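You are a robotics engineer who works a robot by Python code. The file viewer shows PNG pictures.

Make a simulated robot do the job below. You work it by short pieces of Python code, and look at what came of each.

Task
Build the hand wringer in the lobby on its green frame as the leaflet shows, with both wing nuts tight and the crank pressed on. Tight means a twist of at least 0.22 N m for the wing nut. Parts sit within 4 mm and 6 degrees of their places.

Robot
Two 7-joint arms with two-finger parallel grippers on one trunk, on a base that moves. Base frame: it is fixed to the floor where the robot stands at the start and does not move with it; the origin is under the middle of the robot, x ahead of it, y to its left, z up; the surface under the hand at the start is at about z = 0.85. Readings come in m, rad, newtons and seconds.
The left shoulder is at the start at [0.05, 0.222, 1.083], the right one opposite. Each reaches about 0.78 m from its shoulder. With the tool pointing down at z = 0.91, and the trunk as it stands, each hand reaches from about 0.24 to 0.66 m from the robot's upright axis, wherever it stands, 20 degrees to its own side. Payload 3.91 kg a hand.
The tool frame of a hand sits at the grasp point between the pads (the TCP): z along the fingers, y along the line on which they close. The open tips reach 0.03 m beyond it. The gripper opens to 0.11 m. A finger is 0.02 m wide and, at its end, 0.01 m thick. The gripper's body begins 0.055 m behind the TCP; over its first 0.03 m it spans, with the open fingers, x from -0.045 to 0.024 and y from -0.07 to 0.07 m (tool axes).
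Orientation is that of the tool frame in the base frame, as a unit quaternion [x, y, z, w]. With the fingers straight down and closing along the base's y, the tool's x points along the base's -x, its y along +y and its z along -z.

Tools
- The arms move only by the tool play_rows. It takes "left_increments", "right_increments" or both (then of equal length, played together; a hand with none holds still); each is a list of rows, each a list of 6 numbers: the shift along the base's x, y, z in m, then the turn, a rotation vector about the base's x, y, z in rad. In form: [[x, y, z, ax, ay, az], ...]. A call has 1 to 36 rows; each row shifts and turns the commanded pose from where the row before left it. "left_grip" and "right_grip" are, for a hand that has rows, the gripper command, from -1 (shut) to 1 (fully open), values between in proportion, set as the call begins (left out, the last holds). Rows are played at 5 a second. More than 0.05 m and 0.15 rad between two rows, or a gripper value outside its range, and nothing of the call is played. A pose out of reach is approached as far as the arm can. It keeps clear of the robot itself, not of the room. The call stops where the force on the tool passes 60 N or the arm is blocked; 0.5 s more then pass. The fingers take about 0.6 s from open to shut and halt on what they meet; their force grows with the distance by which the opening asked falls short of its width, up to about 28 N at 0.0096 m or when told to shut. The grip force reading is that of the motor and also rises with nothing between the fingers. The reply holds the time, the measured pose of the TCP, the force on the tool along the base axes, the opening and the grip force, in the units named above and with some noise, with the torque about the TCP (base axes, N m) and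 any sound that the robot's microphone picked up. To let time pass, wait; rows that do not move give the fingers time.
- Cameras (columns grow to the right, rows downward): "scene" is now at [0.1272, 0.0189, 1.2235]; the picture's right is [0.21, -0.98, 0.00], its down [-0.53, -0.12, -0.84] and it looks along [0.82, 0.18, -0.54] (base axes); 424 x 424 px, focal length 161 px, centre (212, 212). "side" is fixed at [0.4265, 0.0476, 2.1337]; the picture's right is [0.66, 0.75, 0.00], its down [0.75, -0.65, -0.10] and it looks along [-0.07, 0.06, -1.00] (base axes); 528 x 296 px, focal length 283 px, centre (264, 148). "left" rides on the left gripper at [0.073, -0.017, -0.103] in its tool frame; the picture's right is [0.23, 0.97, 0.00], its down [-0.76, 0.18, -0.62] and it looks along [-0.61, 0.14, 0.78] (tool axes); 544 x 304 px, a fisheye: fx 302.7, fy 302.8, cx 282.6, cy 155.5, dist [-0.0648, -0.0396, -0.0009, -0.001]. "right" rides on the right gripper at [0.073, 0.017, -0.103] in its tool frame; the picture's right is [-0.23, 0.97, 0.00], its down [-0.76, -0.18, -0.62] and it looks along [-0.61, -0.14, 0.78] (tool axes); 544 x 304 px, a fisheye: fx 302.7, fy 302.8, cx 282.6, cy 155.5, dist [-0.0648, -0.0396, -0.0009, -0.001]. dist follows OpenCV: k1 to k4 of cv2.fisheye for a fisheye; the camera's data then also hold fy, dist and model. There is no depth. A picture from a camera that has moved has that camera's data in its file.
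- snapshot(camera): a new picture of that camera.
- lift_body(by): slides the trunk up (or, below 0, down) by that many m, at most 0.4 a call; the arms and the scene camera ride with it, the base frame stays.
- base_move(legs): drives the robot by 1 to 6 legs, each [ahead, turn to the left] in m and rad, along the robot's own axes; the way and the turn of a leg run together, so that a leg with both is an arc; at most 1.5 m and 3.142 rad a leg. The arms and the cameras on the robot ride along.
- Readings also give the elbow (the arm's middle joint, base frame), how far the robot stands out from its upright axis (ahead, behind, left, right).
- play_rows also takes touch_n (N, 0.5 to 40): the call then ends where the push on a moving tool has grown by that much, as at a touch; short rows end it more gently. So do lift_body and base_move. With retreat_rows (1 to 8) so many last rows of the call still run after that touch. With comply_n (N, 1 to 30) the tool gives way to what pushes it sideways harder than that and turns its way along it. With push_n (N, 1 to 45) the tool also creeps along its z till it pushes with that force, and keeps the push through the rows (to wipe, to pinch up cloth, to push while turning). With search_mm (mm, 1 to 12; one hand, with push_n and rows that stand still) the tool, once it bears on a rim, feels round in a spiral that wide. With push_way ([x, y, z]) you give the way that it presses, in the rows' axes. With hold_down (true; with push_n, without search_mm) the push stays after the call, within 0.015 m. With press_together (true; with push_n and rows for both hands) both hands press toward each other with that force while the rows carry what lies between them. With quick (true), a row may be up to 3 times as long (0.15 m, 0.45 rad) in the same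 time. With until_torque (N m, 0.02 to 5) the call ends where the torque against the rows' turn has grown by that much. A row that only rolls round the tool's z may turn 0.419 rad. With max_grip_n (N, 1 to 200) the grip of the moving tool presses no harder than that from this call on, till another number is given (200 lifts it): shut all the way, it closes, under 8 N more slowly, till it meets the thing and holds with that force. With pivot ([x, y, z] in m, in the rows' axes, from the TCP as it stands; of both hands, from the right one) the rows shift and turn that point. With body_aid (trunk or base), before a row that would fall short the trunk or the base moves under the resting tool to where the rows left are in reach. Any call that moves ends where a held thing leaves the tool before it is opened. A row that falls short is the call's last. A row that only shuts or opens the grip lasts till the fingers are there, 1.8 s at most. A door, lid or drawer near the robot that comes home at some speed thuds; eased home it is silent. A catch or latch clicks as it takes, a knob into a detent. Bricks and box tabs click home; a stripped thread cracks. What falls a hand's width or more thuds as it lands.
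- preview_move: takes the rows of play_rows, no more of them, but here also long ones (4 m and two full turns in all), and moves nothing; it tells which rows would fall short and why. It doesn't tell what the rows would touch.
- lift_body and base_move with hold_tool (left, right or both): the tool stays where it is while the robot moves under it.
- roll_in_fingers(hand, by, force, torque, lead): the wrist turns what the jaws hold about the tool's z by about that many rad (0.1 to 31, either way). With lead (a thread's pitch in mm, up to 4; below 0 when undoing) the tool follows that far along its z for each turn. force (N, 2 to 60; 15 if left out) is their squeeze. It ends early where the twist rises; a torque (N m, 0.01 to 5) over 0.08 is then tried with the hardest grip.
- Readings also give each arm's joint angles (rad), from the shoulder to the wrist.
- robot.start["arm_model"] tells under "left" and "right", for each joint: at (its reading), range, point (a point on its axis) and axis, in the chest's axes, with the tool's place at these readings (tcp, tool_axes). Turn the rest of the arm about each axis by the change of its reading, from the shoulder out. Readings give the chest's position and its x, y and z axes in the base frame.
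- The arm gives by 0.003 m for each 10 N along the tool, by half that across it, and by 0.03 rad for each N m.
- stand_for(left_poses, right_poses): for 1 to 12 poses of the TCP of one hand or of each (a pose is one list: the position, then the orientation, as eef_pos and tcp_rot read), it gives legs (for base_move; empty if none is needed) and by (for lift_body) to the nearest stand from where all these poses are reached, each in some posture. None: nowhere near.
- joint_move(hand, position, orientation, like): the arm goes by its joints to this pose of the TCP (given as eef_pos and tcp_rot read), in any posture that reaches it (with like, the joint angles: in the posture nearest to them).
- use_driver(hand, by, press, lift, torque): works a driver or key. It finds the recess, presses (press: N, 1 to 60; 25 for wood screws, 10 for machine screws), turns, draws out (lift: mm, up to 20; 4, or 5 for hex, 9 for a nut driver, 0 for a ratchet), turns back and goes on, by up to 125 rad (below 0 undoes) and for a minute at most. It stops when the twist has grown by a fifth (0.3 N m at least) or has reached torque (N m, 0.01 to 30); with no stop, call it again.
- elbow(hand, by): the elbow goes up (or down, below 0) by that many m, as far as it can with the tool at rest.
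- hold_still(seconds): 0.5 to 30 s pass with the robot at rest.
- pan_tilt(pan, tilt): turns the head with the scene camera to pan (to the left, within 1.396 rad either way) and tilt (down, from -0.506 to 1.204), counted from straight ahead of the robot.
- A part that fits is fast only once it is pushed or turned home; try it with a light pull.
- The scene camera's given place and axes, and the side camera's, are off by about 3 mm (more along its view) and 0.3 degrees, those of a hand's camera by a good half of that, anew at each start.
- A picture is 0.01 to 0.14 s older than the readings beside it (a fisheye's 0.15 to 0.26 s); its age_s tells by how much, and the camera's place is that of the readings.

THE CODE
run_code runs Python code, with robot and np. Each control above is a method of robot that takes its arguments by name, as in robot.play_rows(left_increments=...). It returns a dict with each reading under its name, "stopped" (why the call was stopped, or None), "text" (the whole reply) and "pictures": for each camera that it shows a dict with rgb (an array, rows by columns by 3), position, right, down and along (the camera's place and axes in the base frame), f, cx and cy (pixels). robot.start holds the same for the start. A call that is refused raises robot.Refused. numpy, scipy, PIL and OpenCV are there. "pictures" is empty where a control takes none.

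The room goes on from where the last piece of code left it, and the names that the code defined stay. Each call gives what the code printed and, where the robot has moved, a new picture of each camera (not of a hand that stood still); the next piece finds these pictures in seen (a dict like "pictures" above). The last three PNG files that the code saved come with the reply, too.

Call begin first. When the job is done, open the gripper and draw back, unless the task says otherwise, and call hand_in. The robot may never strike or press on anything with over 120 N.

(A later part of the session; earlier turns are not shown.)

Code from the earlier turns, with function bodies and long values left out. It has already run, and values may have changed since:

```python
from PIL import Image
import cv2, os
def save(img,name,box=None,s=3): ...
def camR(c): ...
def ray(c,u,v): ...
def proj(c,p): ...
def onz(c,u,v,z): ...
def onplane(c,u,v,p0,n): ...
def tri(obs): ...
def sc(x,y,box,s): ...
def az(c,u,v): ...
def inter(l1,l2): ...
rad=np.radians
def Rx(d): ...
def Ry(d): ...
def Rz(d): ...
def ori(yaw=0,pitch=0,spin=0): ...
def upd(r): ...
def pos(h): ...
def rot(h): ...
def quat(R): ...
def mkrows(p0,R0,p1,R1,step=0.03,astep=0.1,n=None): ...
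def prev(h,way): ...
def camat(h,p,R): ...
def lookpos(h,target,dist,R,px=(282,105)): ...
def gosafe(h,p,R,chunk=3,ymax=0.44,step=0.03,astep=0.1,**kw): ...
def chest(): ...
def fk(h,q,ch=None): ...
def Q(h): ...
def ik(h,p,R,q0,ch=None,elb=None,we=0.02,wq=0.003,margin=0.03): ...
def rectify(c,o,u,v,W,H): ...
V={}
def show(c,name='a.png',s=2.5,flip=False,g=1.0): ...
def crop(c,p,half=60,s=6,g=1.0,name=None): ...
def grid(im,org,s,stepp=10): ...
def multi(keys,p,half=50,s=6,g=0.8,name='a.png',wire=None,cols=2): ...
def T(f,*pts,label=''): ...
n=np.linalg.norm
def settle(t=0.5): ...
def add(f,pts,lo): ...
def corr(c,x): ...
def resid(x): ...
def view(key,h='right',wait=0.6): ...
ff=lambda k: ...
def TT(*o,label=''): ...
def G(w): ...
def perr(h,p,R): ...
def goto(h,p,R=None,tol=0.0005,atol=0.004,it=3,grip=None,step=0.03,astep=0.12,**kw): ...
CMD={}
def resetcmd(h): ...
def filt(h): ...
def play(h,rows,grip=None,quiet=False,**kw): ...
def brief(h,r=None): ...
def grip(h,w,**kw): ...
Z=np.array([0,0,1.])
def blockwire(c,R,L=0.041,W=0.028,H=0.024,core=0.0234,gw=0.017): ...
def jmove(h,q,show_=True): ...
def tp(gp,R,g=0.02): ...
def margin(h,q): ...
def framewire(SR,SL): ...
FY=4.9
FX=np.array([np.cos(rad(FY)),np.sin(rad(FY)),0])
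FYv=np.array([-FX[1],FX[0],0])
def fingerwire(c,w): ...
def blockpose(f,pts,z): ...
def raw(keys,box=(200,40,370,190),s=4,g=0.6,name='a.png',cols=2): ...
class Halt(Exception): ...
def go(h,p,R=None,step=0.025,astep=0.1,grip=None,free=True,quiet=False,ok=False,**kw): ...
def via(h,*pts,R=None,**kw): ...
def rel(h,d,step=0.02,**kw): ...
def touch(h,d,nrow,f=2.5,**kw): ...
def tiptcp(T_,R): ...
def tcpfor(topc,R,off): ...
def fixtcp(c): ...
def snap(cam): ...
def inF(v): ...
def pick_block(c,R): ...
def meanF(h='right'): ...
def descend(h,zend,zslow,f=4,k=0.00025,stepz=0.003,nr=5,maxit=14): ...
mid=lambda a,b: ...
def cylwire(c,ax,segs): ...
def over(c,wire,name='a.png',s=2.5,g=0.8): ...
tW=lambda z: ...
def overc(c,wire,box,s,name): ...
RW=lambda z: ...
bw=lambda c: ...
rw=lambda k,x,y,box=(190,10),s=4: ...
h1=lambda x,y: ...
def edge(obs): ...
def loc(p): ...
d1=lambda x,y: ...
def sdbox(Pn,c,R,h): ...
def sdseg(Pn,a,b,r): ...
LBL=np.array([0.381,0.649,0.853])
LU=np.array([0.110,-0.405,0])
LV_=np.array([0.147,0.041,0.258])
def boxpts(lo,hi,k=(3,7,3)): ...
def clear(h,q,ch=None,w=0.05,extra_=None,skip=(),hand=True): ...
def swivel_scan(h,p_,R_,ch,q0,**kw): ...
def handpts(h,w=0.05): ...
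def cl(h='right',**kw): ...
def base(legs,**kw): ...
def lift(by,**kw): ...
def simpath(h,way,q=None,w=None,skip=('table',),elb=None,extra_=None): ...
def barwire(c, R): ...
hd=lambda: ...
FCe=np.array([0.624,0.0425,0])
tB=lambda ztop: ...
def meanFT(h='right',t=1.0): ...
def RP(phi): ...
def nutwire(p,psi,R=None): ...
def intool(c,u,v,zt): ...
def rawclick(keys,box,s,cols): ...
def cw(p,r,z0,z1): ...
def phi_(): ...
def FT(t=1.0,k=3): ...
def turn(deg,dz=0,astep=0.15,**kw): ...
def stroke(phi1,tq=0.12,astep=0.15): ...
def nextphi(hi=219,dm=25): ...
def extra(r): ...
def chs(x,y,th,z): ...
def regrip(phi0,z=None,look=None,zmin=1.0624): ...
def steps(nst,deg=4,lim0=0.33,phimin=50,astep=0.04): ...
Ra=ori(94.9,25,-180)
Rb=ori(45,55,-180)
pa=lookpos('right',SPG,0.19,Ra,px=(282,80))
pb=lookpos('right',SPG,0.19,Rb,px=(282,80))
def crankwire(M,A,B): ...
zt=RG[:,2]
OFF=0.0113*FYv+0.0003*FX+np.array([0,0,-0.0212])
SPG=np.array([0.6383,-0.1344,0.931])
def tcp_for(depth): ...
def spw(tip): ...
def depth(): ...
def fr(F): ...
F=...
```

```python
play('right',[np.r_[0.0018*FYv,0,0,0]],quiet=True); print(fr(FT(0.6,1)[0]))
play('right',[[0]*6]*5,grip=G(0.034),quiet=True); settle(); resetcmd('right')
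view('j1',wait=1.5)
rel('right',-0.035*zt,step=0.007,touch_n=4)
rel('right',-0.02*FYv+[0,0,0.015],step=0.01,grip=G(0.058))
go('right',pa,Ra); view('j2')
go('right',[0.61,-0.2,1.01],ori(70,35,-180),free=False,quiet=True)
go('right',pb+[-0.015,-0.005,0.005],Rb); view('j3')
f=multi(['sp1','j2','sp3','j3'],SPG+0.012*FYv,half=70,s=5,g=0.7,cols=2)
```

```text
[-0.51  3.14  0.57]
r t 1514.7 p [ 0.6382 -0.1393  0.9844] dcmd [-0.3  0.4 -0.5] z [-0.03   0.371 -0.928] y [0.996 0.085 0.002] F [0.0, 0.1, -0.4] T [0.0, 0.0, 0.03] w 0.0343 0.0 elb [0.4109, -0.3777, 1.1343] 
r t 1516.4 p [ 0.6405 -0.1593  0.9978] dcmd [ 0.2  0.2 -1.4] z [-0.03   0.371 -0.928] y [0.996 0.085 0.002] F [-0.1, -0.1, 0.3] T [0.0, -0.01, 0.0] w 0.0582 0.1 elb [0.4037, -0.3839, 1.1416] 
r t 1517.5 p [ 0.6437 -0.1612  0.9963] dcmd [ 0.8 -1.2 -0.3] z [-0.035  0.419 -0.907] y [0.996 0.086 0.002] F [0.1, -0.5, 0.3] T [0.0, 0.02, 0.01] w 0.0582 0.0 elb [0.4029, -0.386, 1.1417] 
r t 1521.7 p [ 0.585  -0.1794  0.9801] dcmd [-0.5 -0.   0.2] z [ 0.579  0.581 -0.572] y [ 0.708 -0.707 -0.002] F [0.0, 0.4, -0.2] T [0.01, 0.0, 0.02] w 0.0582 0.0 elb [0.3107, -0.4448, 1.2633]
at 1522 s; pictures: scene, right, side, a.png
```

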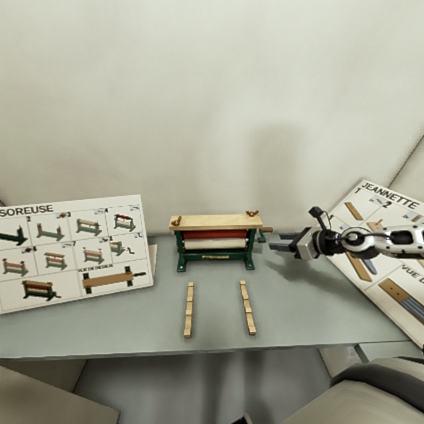

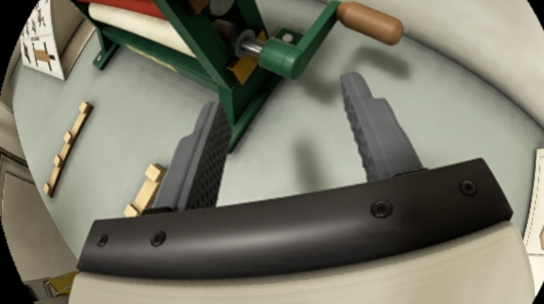

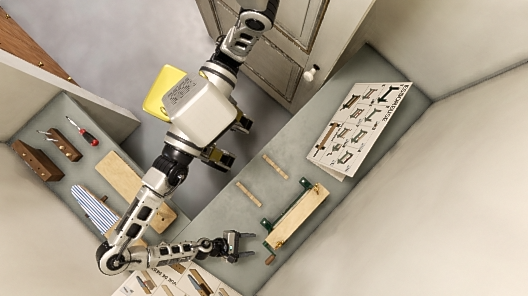

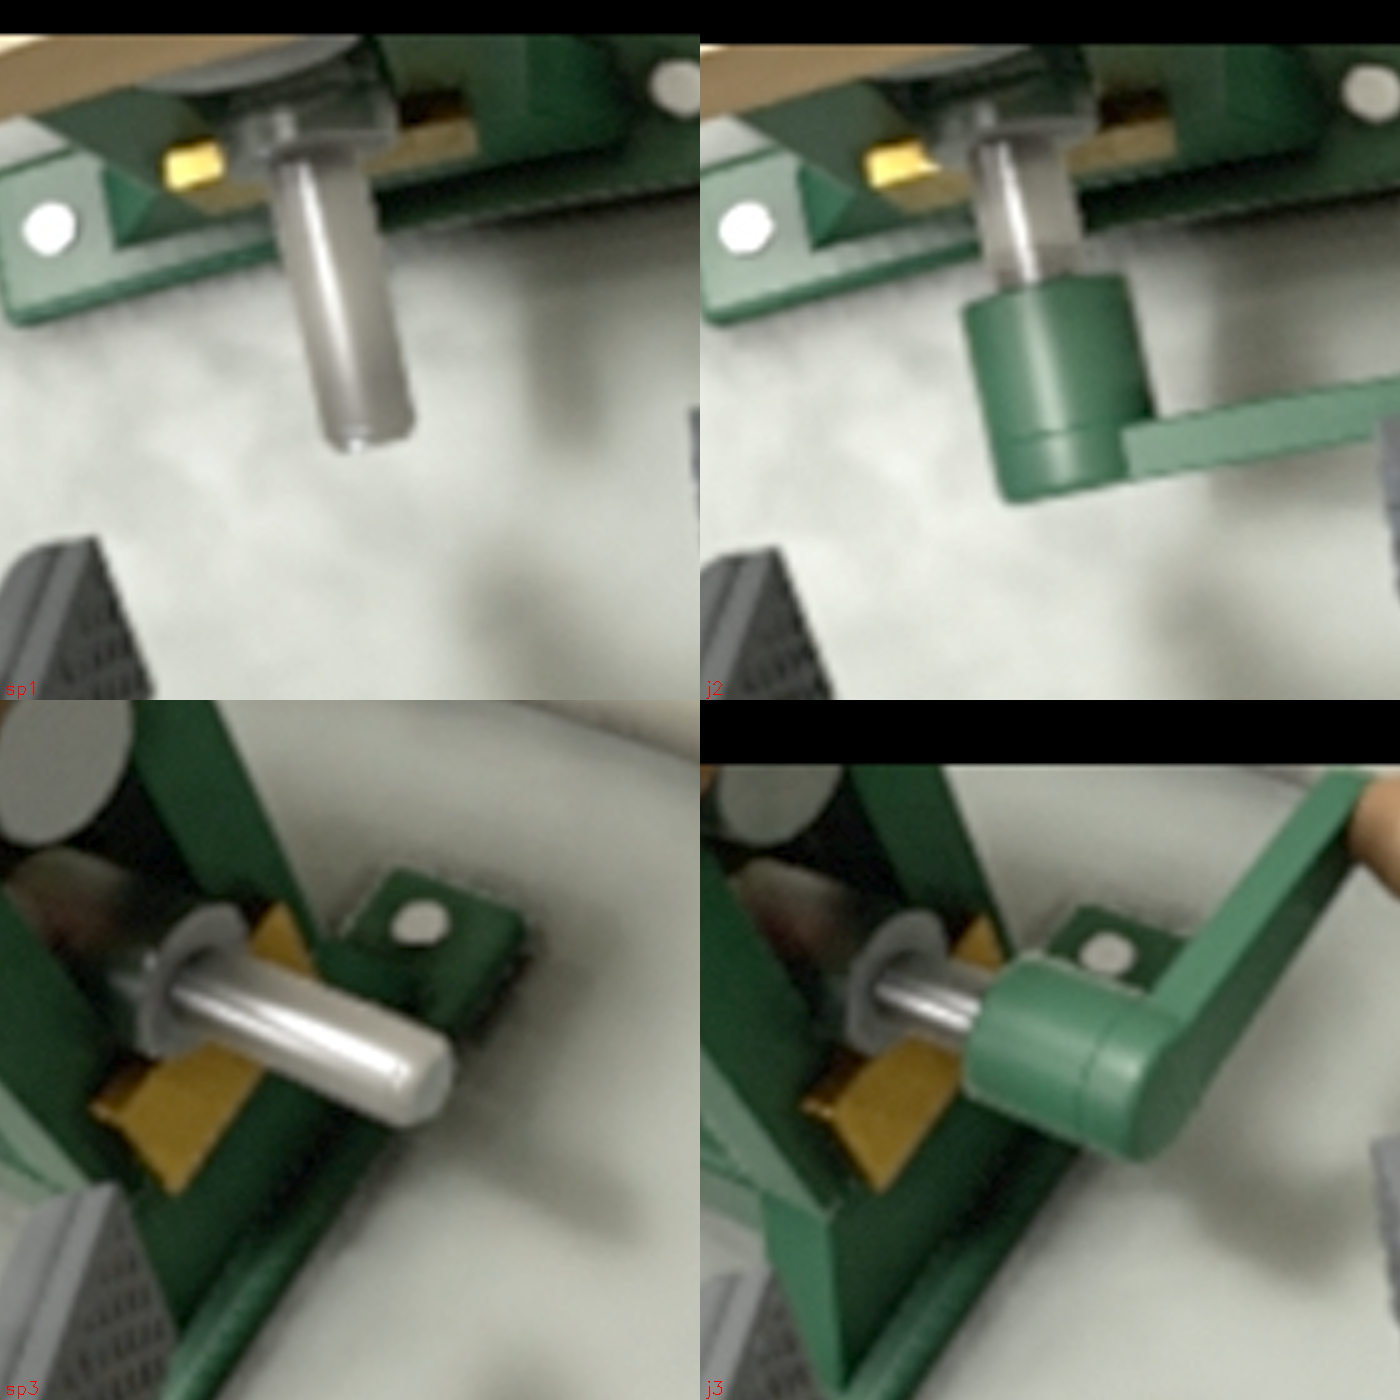

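```python
tv=LBL+0.78*LU+0.17*LV_
sc_=[]
for k,c in V.items():
    if not isinstance(c,dict) or 'tcp' not in c: continue
    try:
        uv=proj(c,np.array([tv,tv+0.05*LU/n(LU),tv+0.05*LV_/n(LV_)]))
        if (tv-c['position'])@c['along']>0 and 20<uv[0,0]<524 and 5<uv[0,1]<200:
            a=uv[1]-uv[0]; b=uv[2]-uv[0]; sc_.append((round(abs(a[0]*b[1]-a[1]*b[0])**0.5,1),k,uv[0].round()))
    except Exception as e: pass
sc_.sort(key=lambda t:-t[0]); print(sc_[:12]); print(n(LU),n(LV_),LU,LV_)
ims=[cv2.putText(rectify(V[k],LBL+0.55*LV_,LU,-0.55*LV_,840,330).copy(),k,(5,20),0,0.6,(255,0,0),1) for _,k,_ in sc_[:6]]
Image.fromarray(np.vstack([np.hstack(ims[i:i+2]) for i in range(0,6,2)])).save('a.png')
```

```text
[(np.float64(38.8), 'N1', array([355., 120.])), (np.float64(38.3), 'L1', array([81., 93.])), (np.float64(31.5), 't4', array([468.,  57.])), (np.float64(31.3), 'u0', array([464.,  73.])), (np.float64(31.2), 'u2', array([464.,  73.])), (np.float64(31.2), 'ue', array([466.,  66.])), (np.float64(31.1), 'u4', array([466.,  72.])), (np.float64(31.1), 'u5', array([465.,  73.])), (np.float64(31.0), 'u1', array([464.,  74.])), (np.float64(31.0), 'u3', array([466.,  73.])), (np.float64(30.5), 't3', array([462.,  52.])), (np.float64(29.7), 't2', array([455.,  49.]))]
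0.41967249135486595 0.2997565679013556 [ 0.11  -0.405  0.   ] [0.147 0.041 0.258]
at 1522 s; pictures: a.png
```

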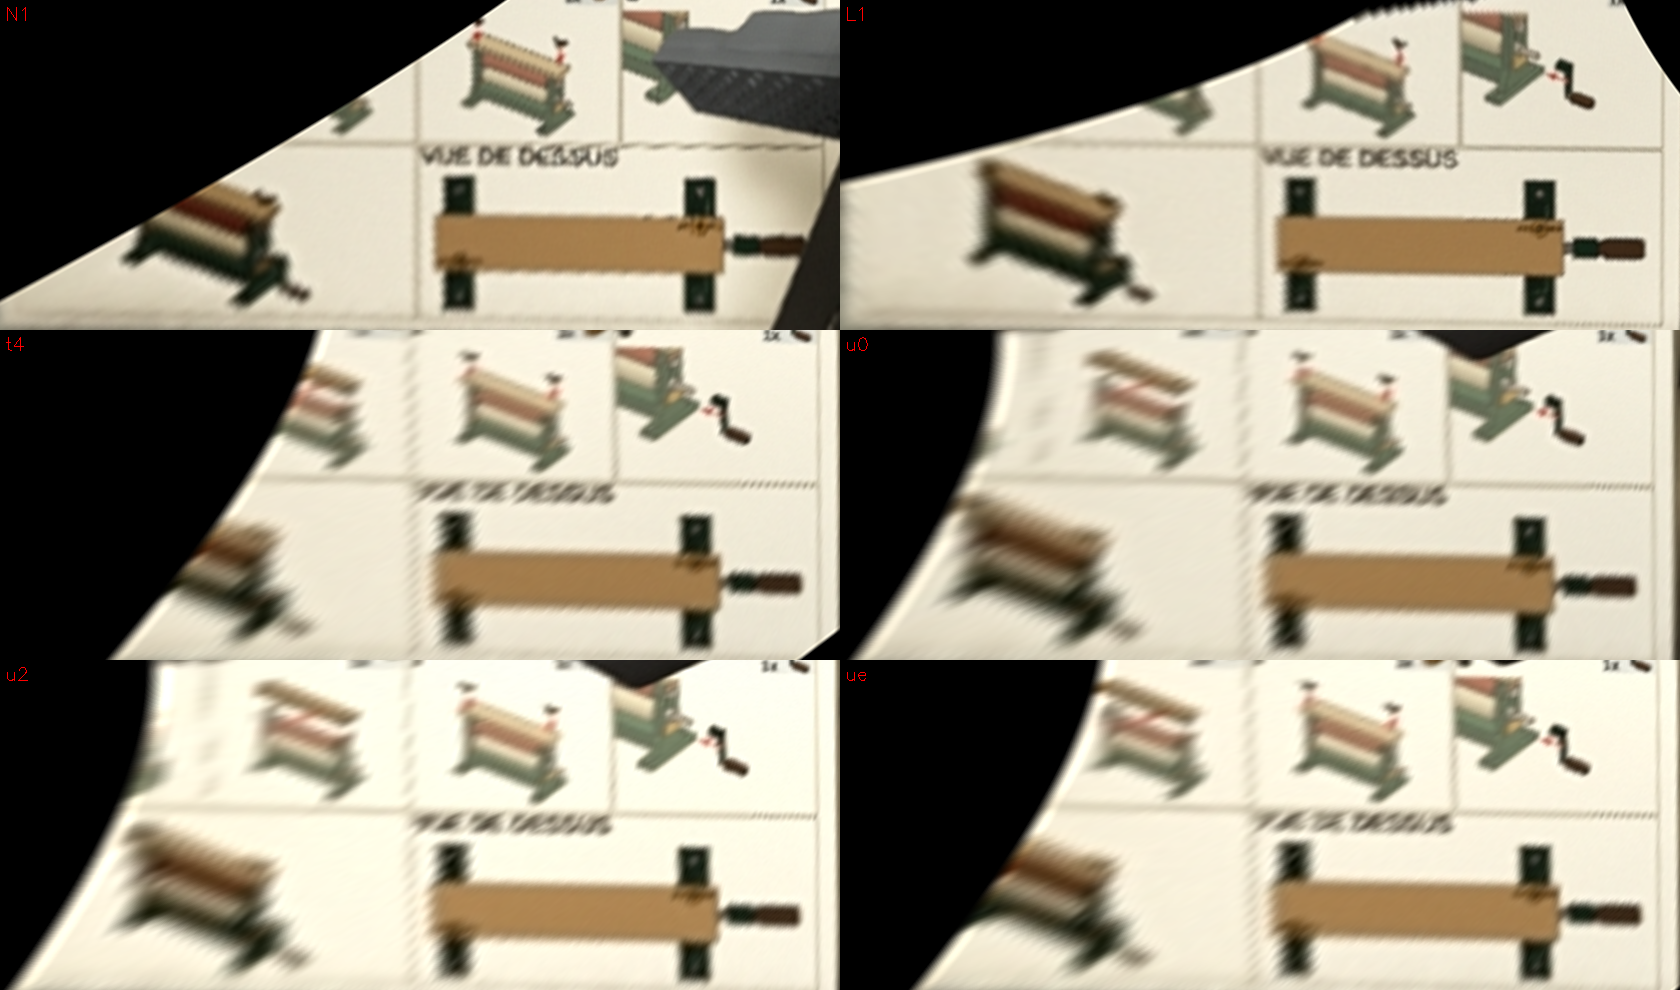

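```python
f=multi(['j2','j3'],SPG+0.0*FYv,half=80,s=5,g=0.7,cols=2,wire=crankwire(SPG+0.0183*FYv,FYv,FX))
print('mouth from centre',((SPG+0.0183*FYv)-np.r_[FCe[:2],0])@FYv)
RK=ori(35,50,-180); zk=RK[:,2]; nk=np.cross(FYv,zk); nk/=n(nk); nk*=-np.sign(nk[2]); print(nk@FX,nk[2])
C0=SPG-0.038*FYv
def Hk(al): return C0+0.056*(np.cos(rad(al))*FX-np.sin(rad(al))*Z)
def Pk(al,gap=0): return Hk(al)-(0.024+gap)*nk-0.016*zk
way=[([0.60,-0.21,1.0],RK),(Pk(0,0.03),RK),(Pk(0,0.006),RK)]+[(Pk(a),RK) for a in (0,20,40,60,80,92)]
simpath('right',way,w=0.0,skip=())
prev('right',way)
```

```text
mouth from centre -0.15917494489703568
-0.6962163561157505 -0.717832003658869
[ 0.6  -0.21  1.  ] err 0.0 elb [ 0.32 -0.42  1.33] lim 4 0.35 worst (0.07, 'frame', 'hand') end [(0.083, 'frame', 'hand'), (0.123, 'table', 'hand'), (0.142, 'wallB', 'hand')]
[ 0.725 -0.171  0.98 ] err 0.0 elb [ 0.42 -0.37  1.29] lim 1 0.32 worst (0.014, 'wallB', 'hand') end [(0.014, 'wallB', 'hand'), (0.038, 'frame', 'hand'), (0.103, 'table', 'hand')]
[ 0.708 -0.173  0.963] err 0.0 elb [ 0.41 -0.38  1.28] lim 1 0.31 worst (0.031, 'wallB', 'hand') end [(0.031, 'wallB', 'hand'), (0.038, 'frame', 'hand'), (0.086, 'table', 'hand')]
[ 0.704 -0.173  0.959] err 0.0 elb [ 0.41 -0.38  1.28] lim 1 0.3 worst (0.035, 'wallB', 'hand') end [(0.035, 'wallB', 'hand'), (0.038, 'frame', 'hand'), (0.082, 'table', 'hand')]
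[ 0.701 -0.173  0.939] err 0.0 elb [ 0.42 -0.38  1.26] lim 1 0.19 worst (0.038, 'wallB', 'hand') end [(0.038, 'wallB', 'hand'), (0.042, 'frame', 'hand'), (0.062, 'table', 'hand')]
[ 0.691 -0.174  0.923] err 0.0 elb [ 0.41 -0.38  1.25] lim 1 0.12 worst (0.046, 'table', 'hand') end [(0.046, 'table', 'hand'), (0.048, 'frame', 'hand'), (0.048, 'wallB', 'hand')]
[ 0.676 -0.175  0.91 ] err 0.0 elb [ 0.41 -0.39  1.24] lim 1 0.09 worst (0.033, 'table', 'hand') end [(0.033, 'table', 'hand'), (0.048, 'frame', 'hand'), (0.063, 'wallB', 'hand')]
[ 0.658 -0.177  0.903] err 0.0 elb [ 0.4  -0.4   1.24] lim 1 0.11 worst (0.026, 'table', 'hand') end [(0.026, 'table', 'hand'), (0.048, 'frame', 'hand'), (0.081, 'wallB', 'hand')]
[ 0.646 -0.178  0.903] err 0.0 elb [ 0.4  -0.4   1.24] lim 1 0.16 worst (0.026, 'table', 'hand') end [(0.026, 'table', 'hand'), (0.051, 'frame', 'hand'), (0.093, 'wallB', 'hand')]
10 rows: every row is in reach
at 1522 s; pictures: scene, side, a.png
```

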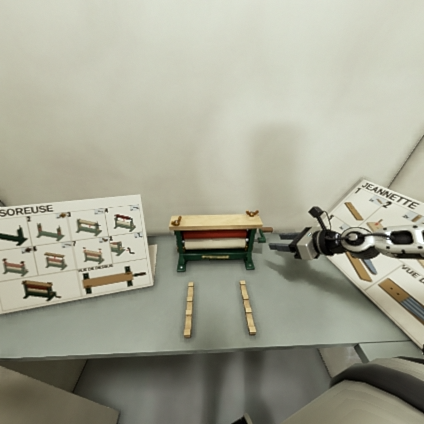

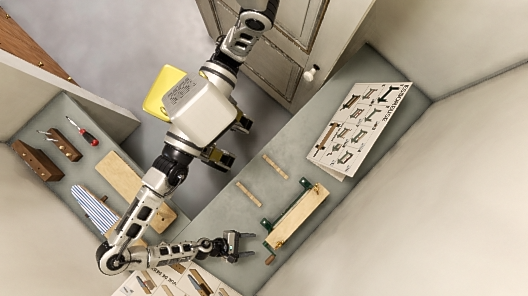

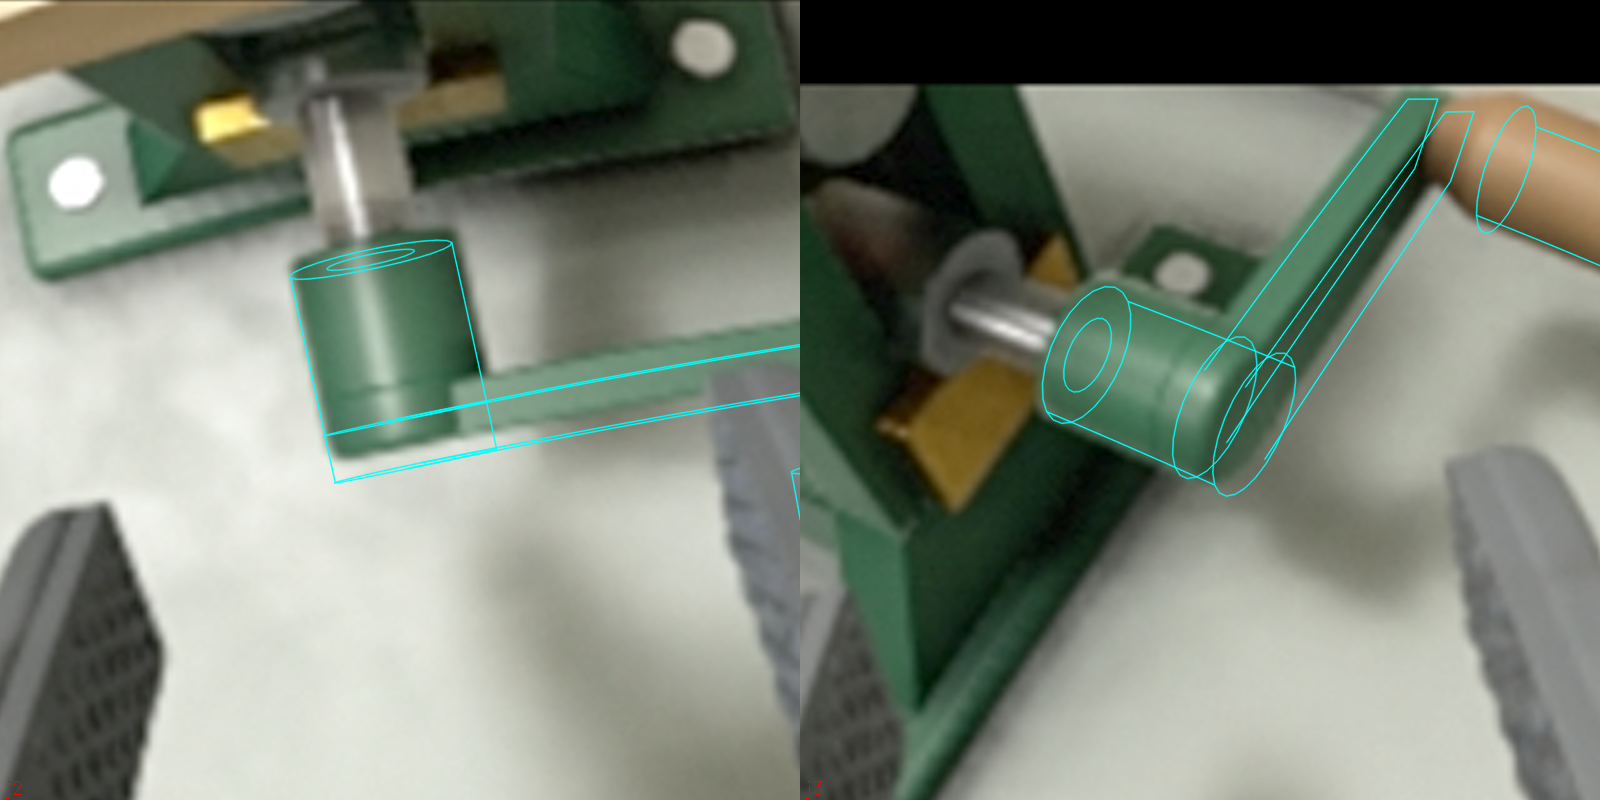

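```python
C0=SPG-0.035*FYv
go('right',[0.60,-0.21,1.0],RK,grip=-1); print(Q('right')); cl()
go('right',Pk(0,0.006)+0.02*Z,RK,step=0.015); print(Q('right')); cl()
go('right',Pk(0,0.005),RK,step=0.006,touch_n=3); view('l0')
F0=FT(0.8,1)[0]
for al in (0,5,10):
    r=go('right',Pk(al),RK,step=0.0015,touch_n=6,ok=True,quiet=True); print(al,pos('right'),fr(r['right_wrist_force']),fr(FT(0.6,1)[0]),bool(r['stopped']))
    if r['stopped']: break
view('l1'); raw(['l0','l1'],box=(100,40,400,220),s=2.8,g=0.7,cols=2)
```

```text
r t 1523.6 p [ 0.6004 -0.2101  1.002 ] dcmd [ 0.3 -0.1  1.6] z [ 0.632  0.437 -0.64 ] y [ 0.569 -0.822  0.001] F [-0.5, -0.4, 0.4] T [-0.02, 0.01, -0.01] w 0.0 21.2 elb [0.3251, -0.4201, 1.3273] 
[ 0.065  2.021 -0.763  2.164 -0.595 -0.162 -0.805]
clear [(0.083, 'frame', 'hand'), (0.124, 'table', 'hand'), (0.141, 'wallB', 'hand')]
r t 1526.0 p [ 0.7102 -0.1707  0.9847] dcmd [ 1.9 -0.8  1.5] z [ 0.631  0.439 -0.64 ] y [ 0.571 -0.821  0.   ] F [-0.2, -1.4, 0.1] T [-0.01, -0.01, 0.0] w 0.0 21.6 elb [0.4079, -0.3705, 1.2983] 
[-0.731  2.033  0.063  1.765 -0.442 -0.072 -0.801]
clear [(0.029, 'wallB', 'hand'), (0.037, 'frame', 'hand'), (0.108, 'table', 'hand')]
r t 1527.8 p [ 0.7069 -0.1696  0.9611] dcmd [-0.2  0.2 -0.8] z [ 0.631  0.439 -0.64 ] y [ 0.571 -0.821  0.   ] F [-0.7, 0.0, -0.1] T [-0.01, 0.02, 0.02] w 0.0 22.2 elb [0.4157, -0.3757, 1.2774] 
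0 [ 0.7027 -0.17    0.9602] [ 0.27 -0.17  1.19] [1.44 0.19 1.71] False
5 [ 0.7021 -0.1699  0.9538] [1.54 0.62 1.59] [ 0.29 -0.13  0.04] False
10 [ 0.7048 -0.1712  0.9502] [ 0.43 -0.59  0.79] [ 0.38 -0.02  0.36] False
at 1537 s; pictures: scene, right, side, a.png
```

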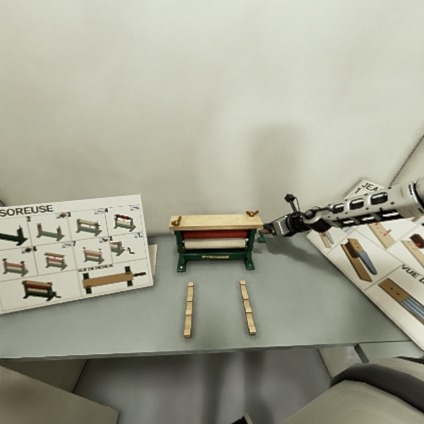

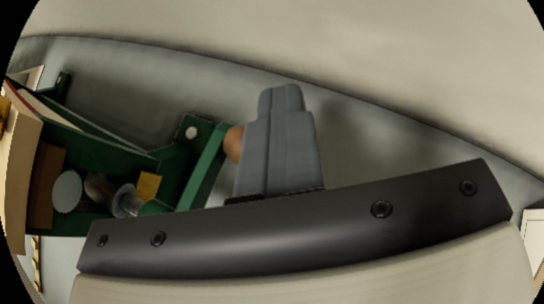

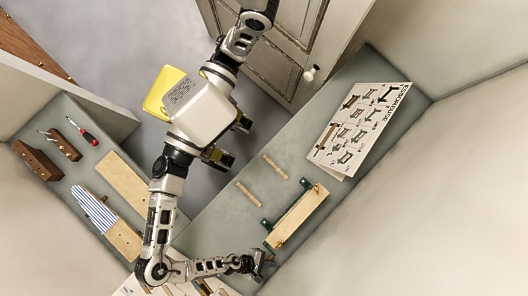

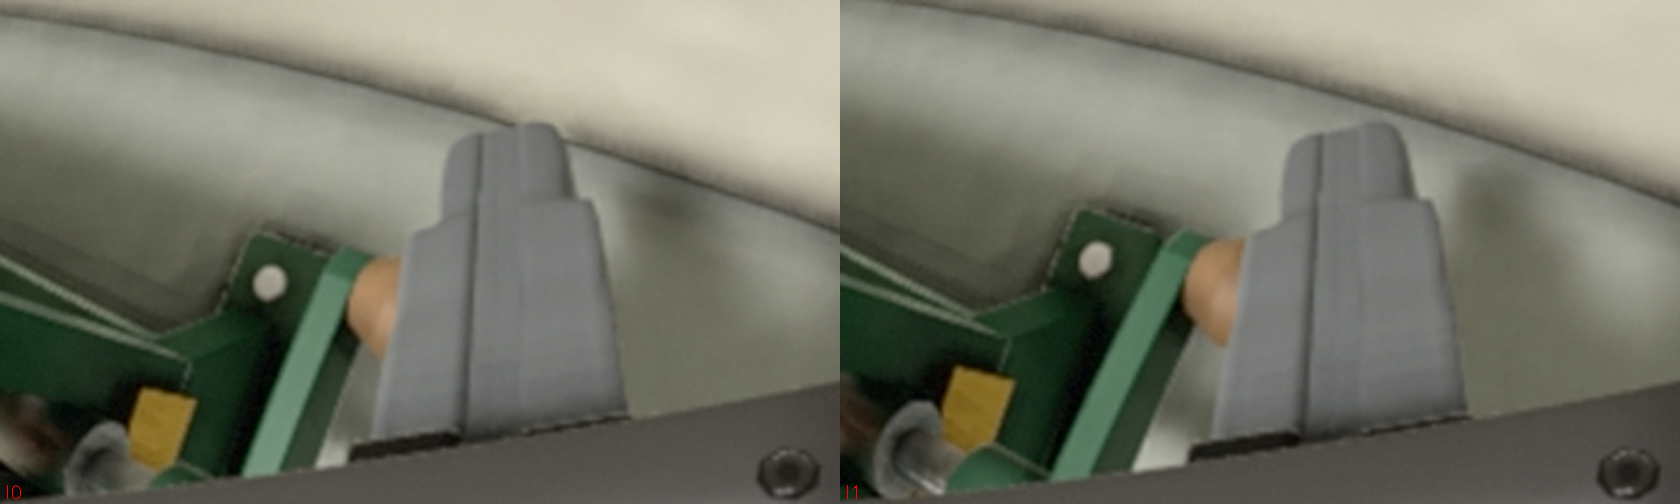

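```python
for al in (20,30,40,50,60,68,75):
    r=go('right',Pk(al),RK,step=0.002,touch_n=7,ok=True,quiet=True,free=False); print(al,pos('right'),fr(r['right_wrist_force']),bool(r['stopped']),clear('right',Q('right'),w=0)[:2])
    if r['stopped'] or 'out of reach' in r['text']: break
view('l2'); print(Q('right'))
def crk(al,dep=0.0195): return crankwire(SPG+dep*FYv,FYv,np.cos(rad(al))*FX-np.sin(rad(al))*Z)
over(V['l2'],crk(75),g=0.7)
```

```text
20 [ 0.7011 -0.1707  0.9408] [3.05 1.9  1.69] False [(0.038, 'wallB', 'hand'), (0.04, 'frame', 'hand')]
30 [ 0.6957 -0.1705  0.9301] [-0.02  0.05 -0.41] False [(0.042, 'wallB', 'hand'), (0.045, 'frame', 'hand')]
40 [ 0.6916 -0.1713  0.9216] [0.89 0.07 1.09] False [(0.045, 'table', 'hand'), (0.047, 'frame', 'hand')]
50 [ 0.6851 -0.1711  0.9155] [-0.36  0.68  0.29] False [(0.039, 'table', 'hand'), (0.045, 'frame', 'hand')]
60 [ 0.6766 -0.1716  0.9095] [ 2.05 -0.43  0.39] False [(0.033, 'table', 'hand'), (0.047, 'frame', 'hand')]
68 [ 0.669  -0.1726  0.9072] [-1.05 -0.26 -0.71] False [(0.03, 'table', 'hand'), (0.046, 'frame', 'hand')]
75 [ 0.6636 -0.1737  0.9052] [ 1.61 -0.89  2.79] False [(0.028, 'table', 'hand'), (0.046, 'frame', 'hand')]
[-1.065  1.883  0.258  1.817 -0.574 -0.236 -0.857]
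at 1547 s; pictures: scene, right, side, a.png
```

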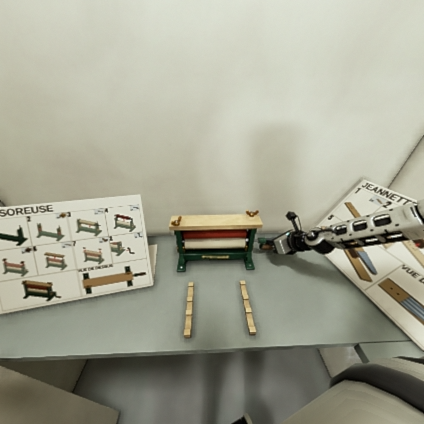

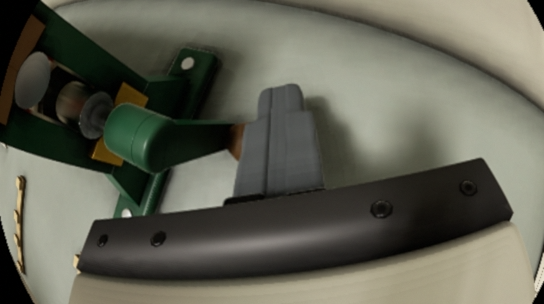

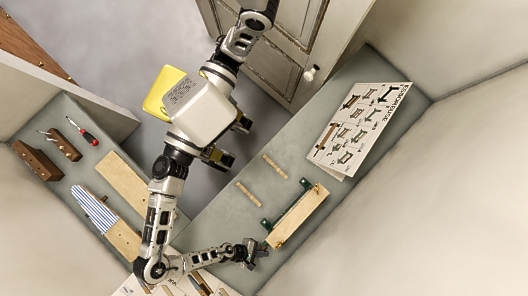

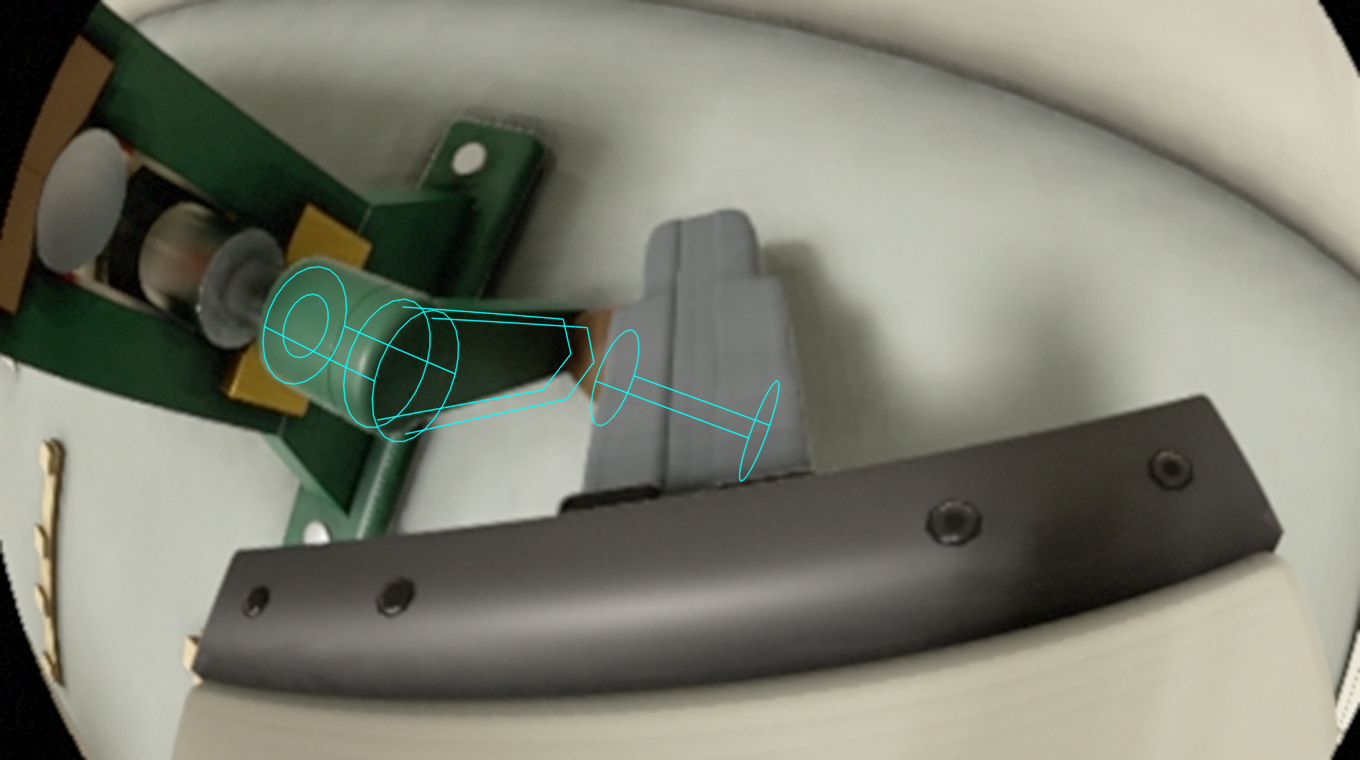

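```python
for al in (83,91):
    r=go('right',Pk(al),RK,step=0.0015,touch_n=7,ok=True,quiet=True); print(al,pos('right'),fr(r['right_wrist_force']),bool(r['stopped']))
view('l3')
go('right',Pk(91,0.012),RK,step=0.004,quiet=True)
go('right',Pk(91,0.012)-0.045*FYv+0.02*Z,RK,step=0.01,quiet=True); print(Q('right')); view('l4')
Re=ori(94.9,50,-180); pe=np.array([0.648,-0.245,0.945])
way=[([0.64,-0.24,0.96],ori(60,45,-180)),(pe,Re)]
simpath('right',way,w=0.08,skip=()); prev('right',way)
multi(['l3','l4'],SPG-0.025*Z-0.01*FYv,half=80,s=5,g=0.6,cols=2,wire=crk(90));
```

```text
83 [ 0.6544 -0.1737  0.9027] [ 0.75 -0.42  0.19] False
91 [ 0.6462 -0.1747  0.9022] [ 2.32 -0.85 -0.21] False
[-0.52   1.765 -0.199  1.831 -0.579 -0.075 -0.941]
[ 0.64 -0.24  0.96] err 0.0 elb [ 0.34 -0.44  1.25] lim 2 0.83 worst (0.063, 'table', 'hand') end [(0.078, 'wallB', 'hand'), (0.082, 'table', 'hand'), (0.094, 'frame', 'hand')]
[ 0.648 -0.245  0.945] err 0.0 elb [ 0.38 -0.4   1.12] lim 6 0.56 worst (0.046, 'leaflet2', 'wrist') end [(0.046, 'leaflet2', 'wrist'), (0.068, 'table', 'hand'), (0.07, 'wallB', 'hand')]
5 rows: every row is in reach
at 1556 s; pictures: scene, right, side, a.png
```

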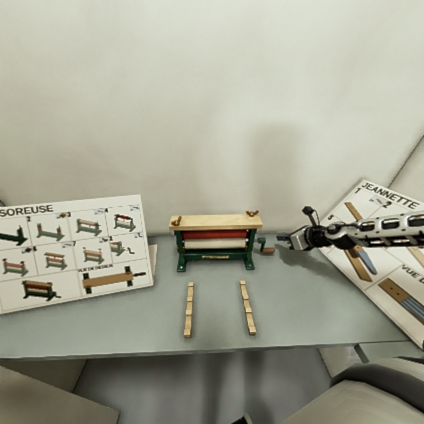

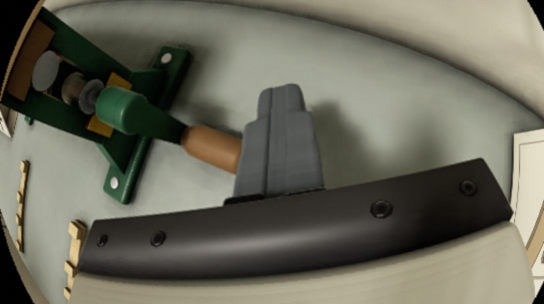

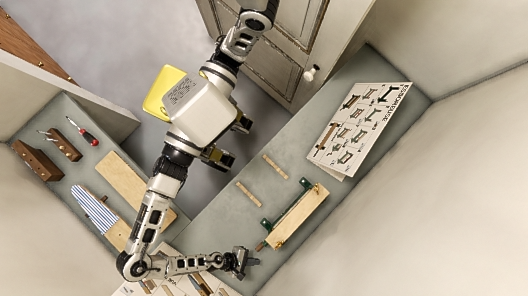

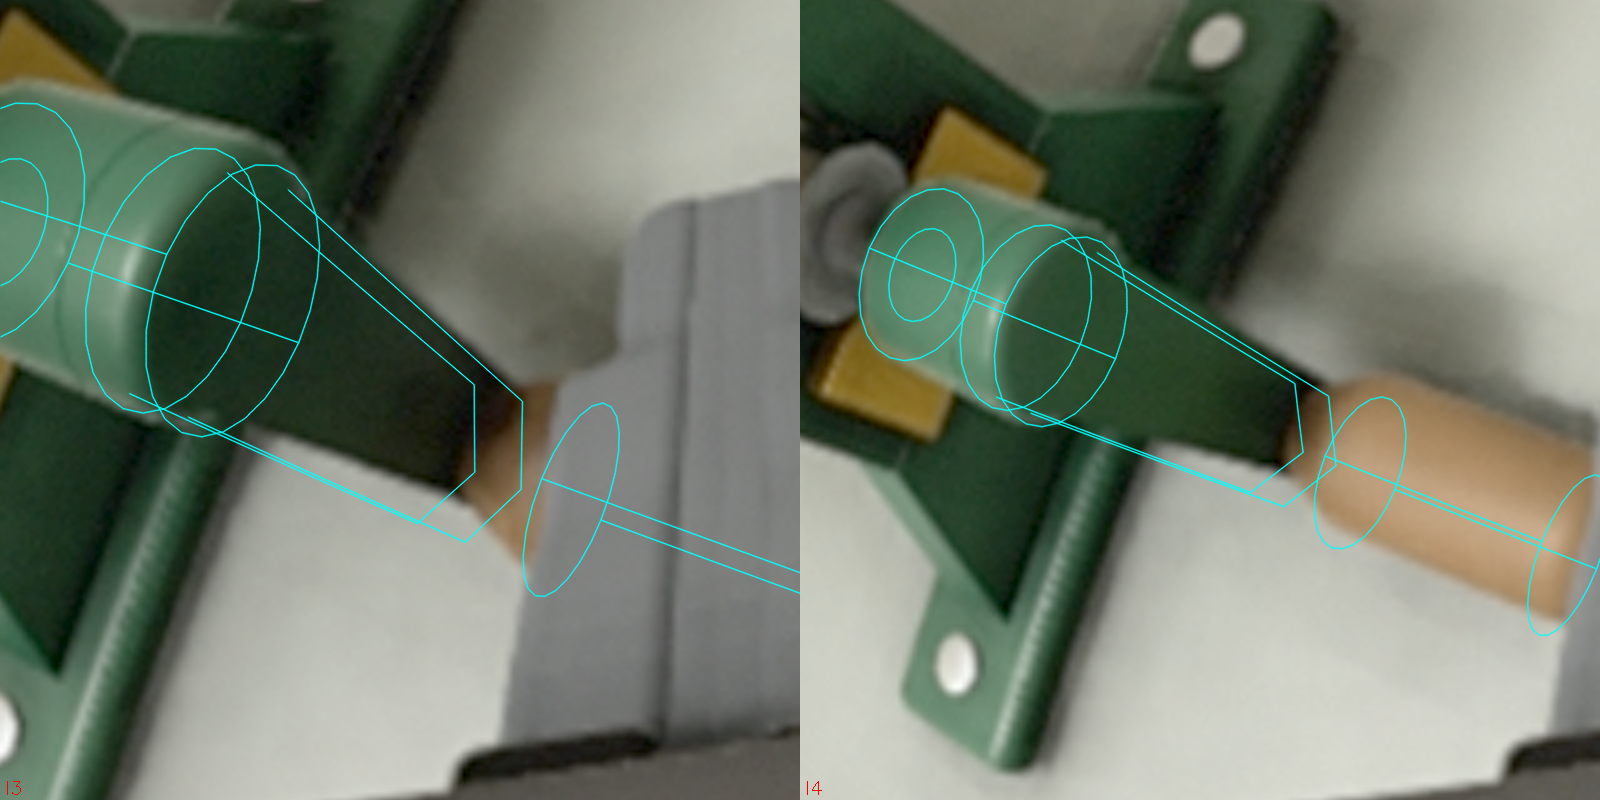

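```python
go('right',*way[0],grip=G(0.1),quiet=True,free=False); cl()
Re=ori(94.9,45,-180); pe=np.array([0.645,-0.22,0.965])
go('right',pe,Re); cl(); view('e1')
Rf=ori(FY,60,-180)
way=[([0.60,-0.22,1.0],ori(60,40,-180)),([0.55,-0.14,0.98],Rf),([0.55,-0.08,0.97],Rf),([0.535,0.04,0.97],Rf),([0.52,0.14,0.97],Rf)]
simpath('right',way,w=0.1,skip=()); prev('right',way)
over(V['e1'],crk(90)+[np.array([SPG-0.006*FYv+0.1*Z,SPG-0.006*FYv-0.08*Z])],g=0.6)
```

```text
clear [(0.068, 'wallB', 'hand'), (0.083, 'table', 'hand'), (0.091, 'frame', 'hand')]
r t 1559.8 p [ 0.6451 -0.2209  0.9647] dcmd [ 0.1 -0.7 -0.2] z [-0.057  0.71  -0.702] y [0.997 0.083 0.003] F [-0.9, -0.2, 0.9] T [0.03, 0.03, -0.03] w 0.1002 0.1 elb [0.3758, -0.4044, 1.1328] 
clear [(0.062, 'wallB', 'hand'), (0.086, 'table', 'hand'), (0.092, 'leaflet2', 'wrist')]
[ 0.6  -0.22  1.  ] err 0.0 elb [ 0.32 -0.44  1.3 ] lim 4 0.6 worst (0.07, 'wallB', 'hand') end [(0.081, 'frame', 'hand'), (0.108, 'wallB', 'hand'), (0.121, 'table', 'hand')]
[ 0.55 -0.14  0.98] err 0.0041 elb [ 0.32 -0.43  1.12] lim 4 0.03 worst (0.025, 'frame', 'hand') end [(0.025, 'frame', 'hand'), (0.104, 'table', 'hand'), (0.109, 'leaflet2', 'elbow')]
[ 0.55 -0.08  0.97] err 0.0 elb [ 0.33 -0.37  1.03] lim 4 0.08 worst (0.023, 'frame', 'hand') end [(0.023, 'frame', 'hand'), (0.096, 'table', 'hand'), (0.109, 'leaflet2', 'elbow')]
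[0.535 0.04  0.97 ] err 0.0 elb [ 0.35 -0.24  0.96] lim 4 0.28 worst (0.024, 'frame', 'hand') end [(0.028, 'frame', 'hand'), (0.039, 'table', 'elbow'), (0.152, 'leaflet', 'hand')]
[0.52 0.14 0.97] err 0.0 elb [ 0.35 -0.14  0.95] lim 6 0.26 worst (0.03, 'frame', 'hand') end [(0.034, 'frame', 'hand'), (0.034, 'table', 'elbow'), (0.056, 'leaflet', 'hand')]
12 rows: every row is in reach
at 1560 s; pictures: scene, right, side, a.png
```

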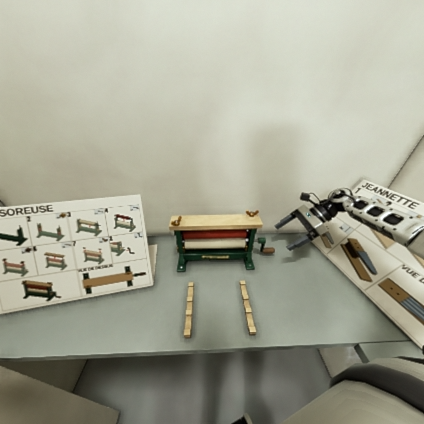

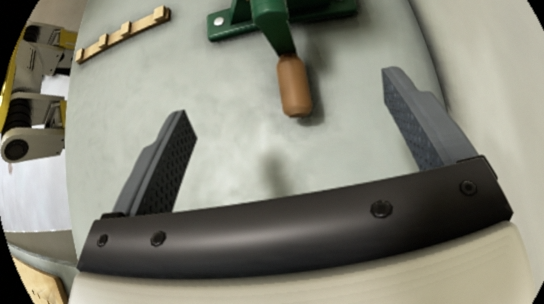

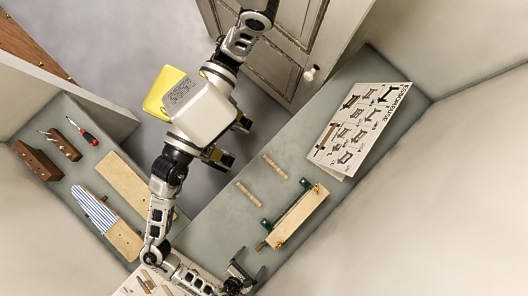

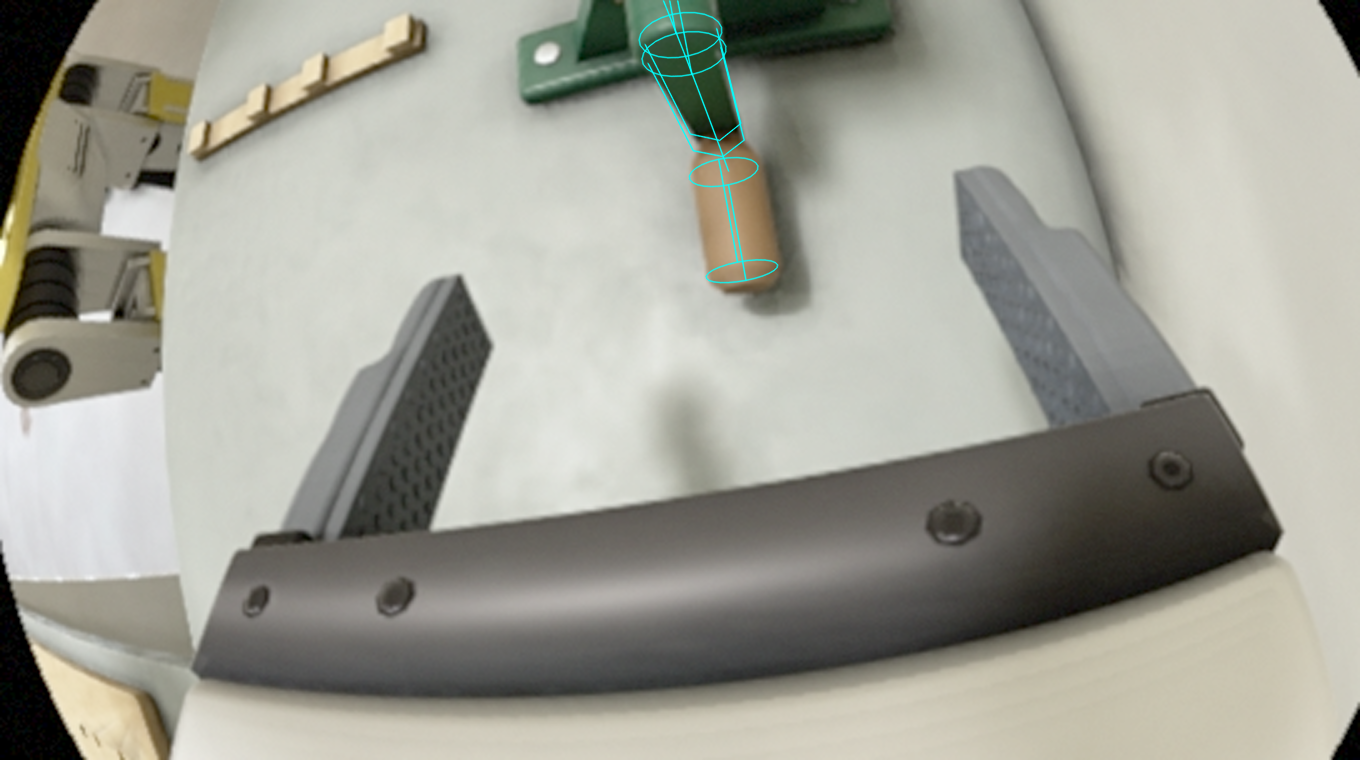

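```python
Rf=ori(FY,28,0)
tR_=np.r_[FCe[:2],0.955]-0.112*FYv-0.02*FX; tL_=np.r_[FCe[:2],0.955]+0.112*FYv-0.02*FX; tM_=np.r_[FCe[:2],0.955]-0.02*FX
pR=lookpos('right',tR_,0.21,Rf,px=(282,80)); pL=lookpos('right',tL_,0.21,Rf,px=(282,80)); pM=lookpos('right',tM_,0.24,Rf,px=(282,80))
print(pR,pM,pL)
way=[([0.61,-0.23,1.02],ori(94.9,15,-180)),([0.55,-0.19,1.02],RP(150)),([0.53,-0.13,1.0],ori(FY,10,0)),(pR,Rf),(pM,Rf),(pL,Rf)]
simpath('right',way,w=0.1,skip=()); prev('right',way)
```

```text
[ 0.5602 -0.072   1.0281] [0.5271 0.0405 1.0466] [0.5411 0.1512 1.0281]
[ 0.61 -0.23  1.02] err 0.0 elb [ 0.37 -0.42  1.18] lim 6 0.47 worst (0.071, 'wallB', 'hand') end [(0.098, 'wallB', 'hand'), (0.101, 'frame', 'hand'), (0.134, 'leaflet2', 'elbow')]
[ 0.55 -0.19  1.02] err 0.0 elb [ 0.37 -0.42  1.17] lim 6 0.28 worst (0.034, 'frame', 'hand') end [(0.035, 'frame', 'hand'), (0.133, 'leaflet2', 'elbow'), (0.14, 'table', 'hand')]
[ 0.53 -0.13  1.  ] err 0.0 elb [ 0.39 -0.4   1.14] lim 4 0.27 worst (0.03, 'frame', 'hand') end [(0.053, 'frame', 'hand'), (0.119, 'table', 'hand'), (0.131, 'leaflet2', 'elbow')]
[ 0.56  -0.072  1.028] err 0.0 elb [ 0.42 -0.35  1.11] lim 4 0.22 worst (0.02, 'frame', 'hand') end [(0.02, 'frame', 'hand'), (0.145, 'leaflet2', 'elbow'), (0.147, 'table', 'hand')]
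[0.527 0.04  1.047] err 0.0 elb [ 0.48 -0.23  1.11] lim 6 0.03 worst (0.026, 'frame', 'hand') end [(0.044, 'frame', 'hand'), (0.165, 'table', 'hand'), (0.168, 'leaflet', 'hand')]
[0.541 0.151 1.028] err 0.0 elb [ 0.49 -0.13  1.11] lim 6 0.1 worst (0.02, 'frame', 'hand') end [(0.02, 'frame', 'hand'), (0.055, 'leaflet', 'hand'), (0.147, 'table', 'hand')]
15 rows: every row is in reach
at 1560 s; pictures: scene, side
```

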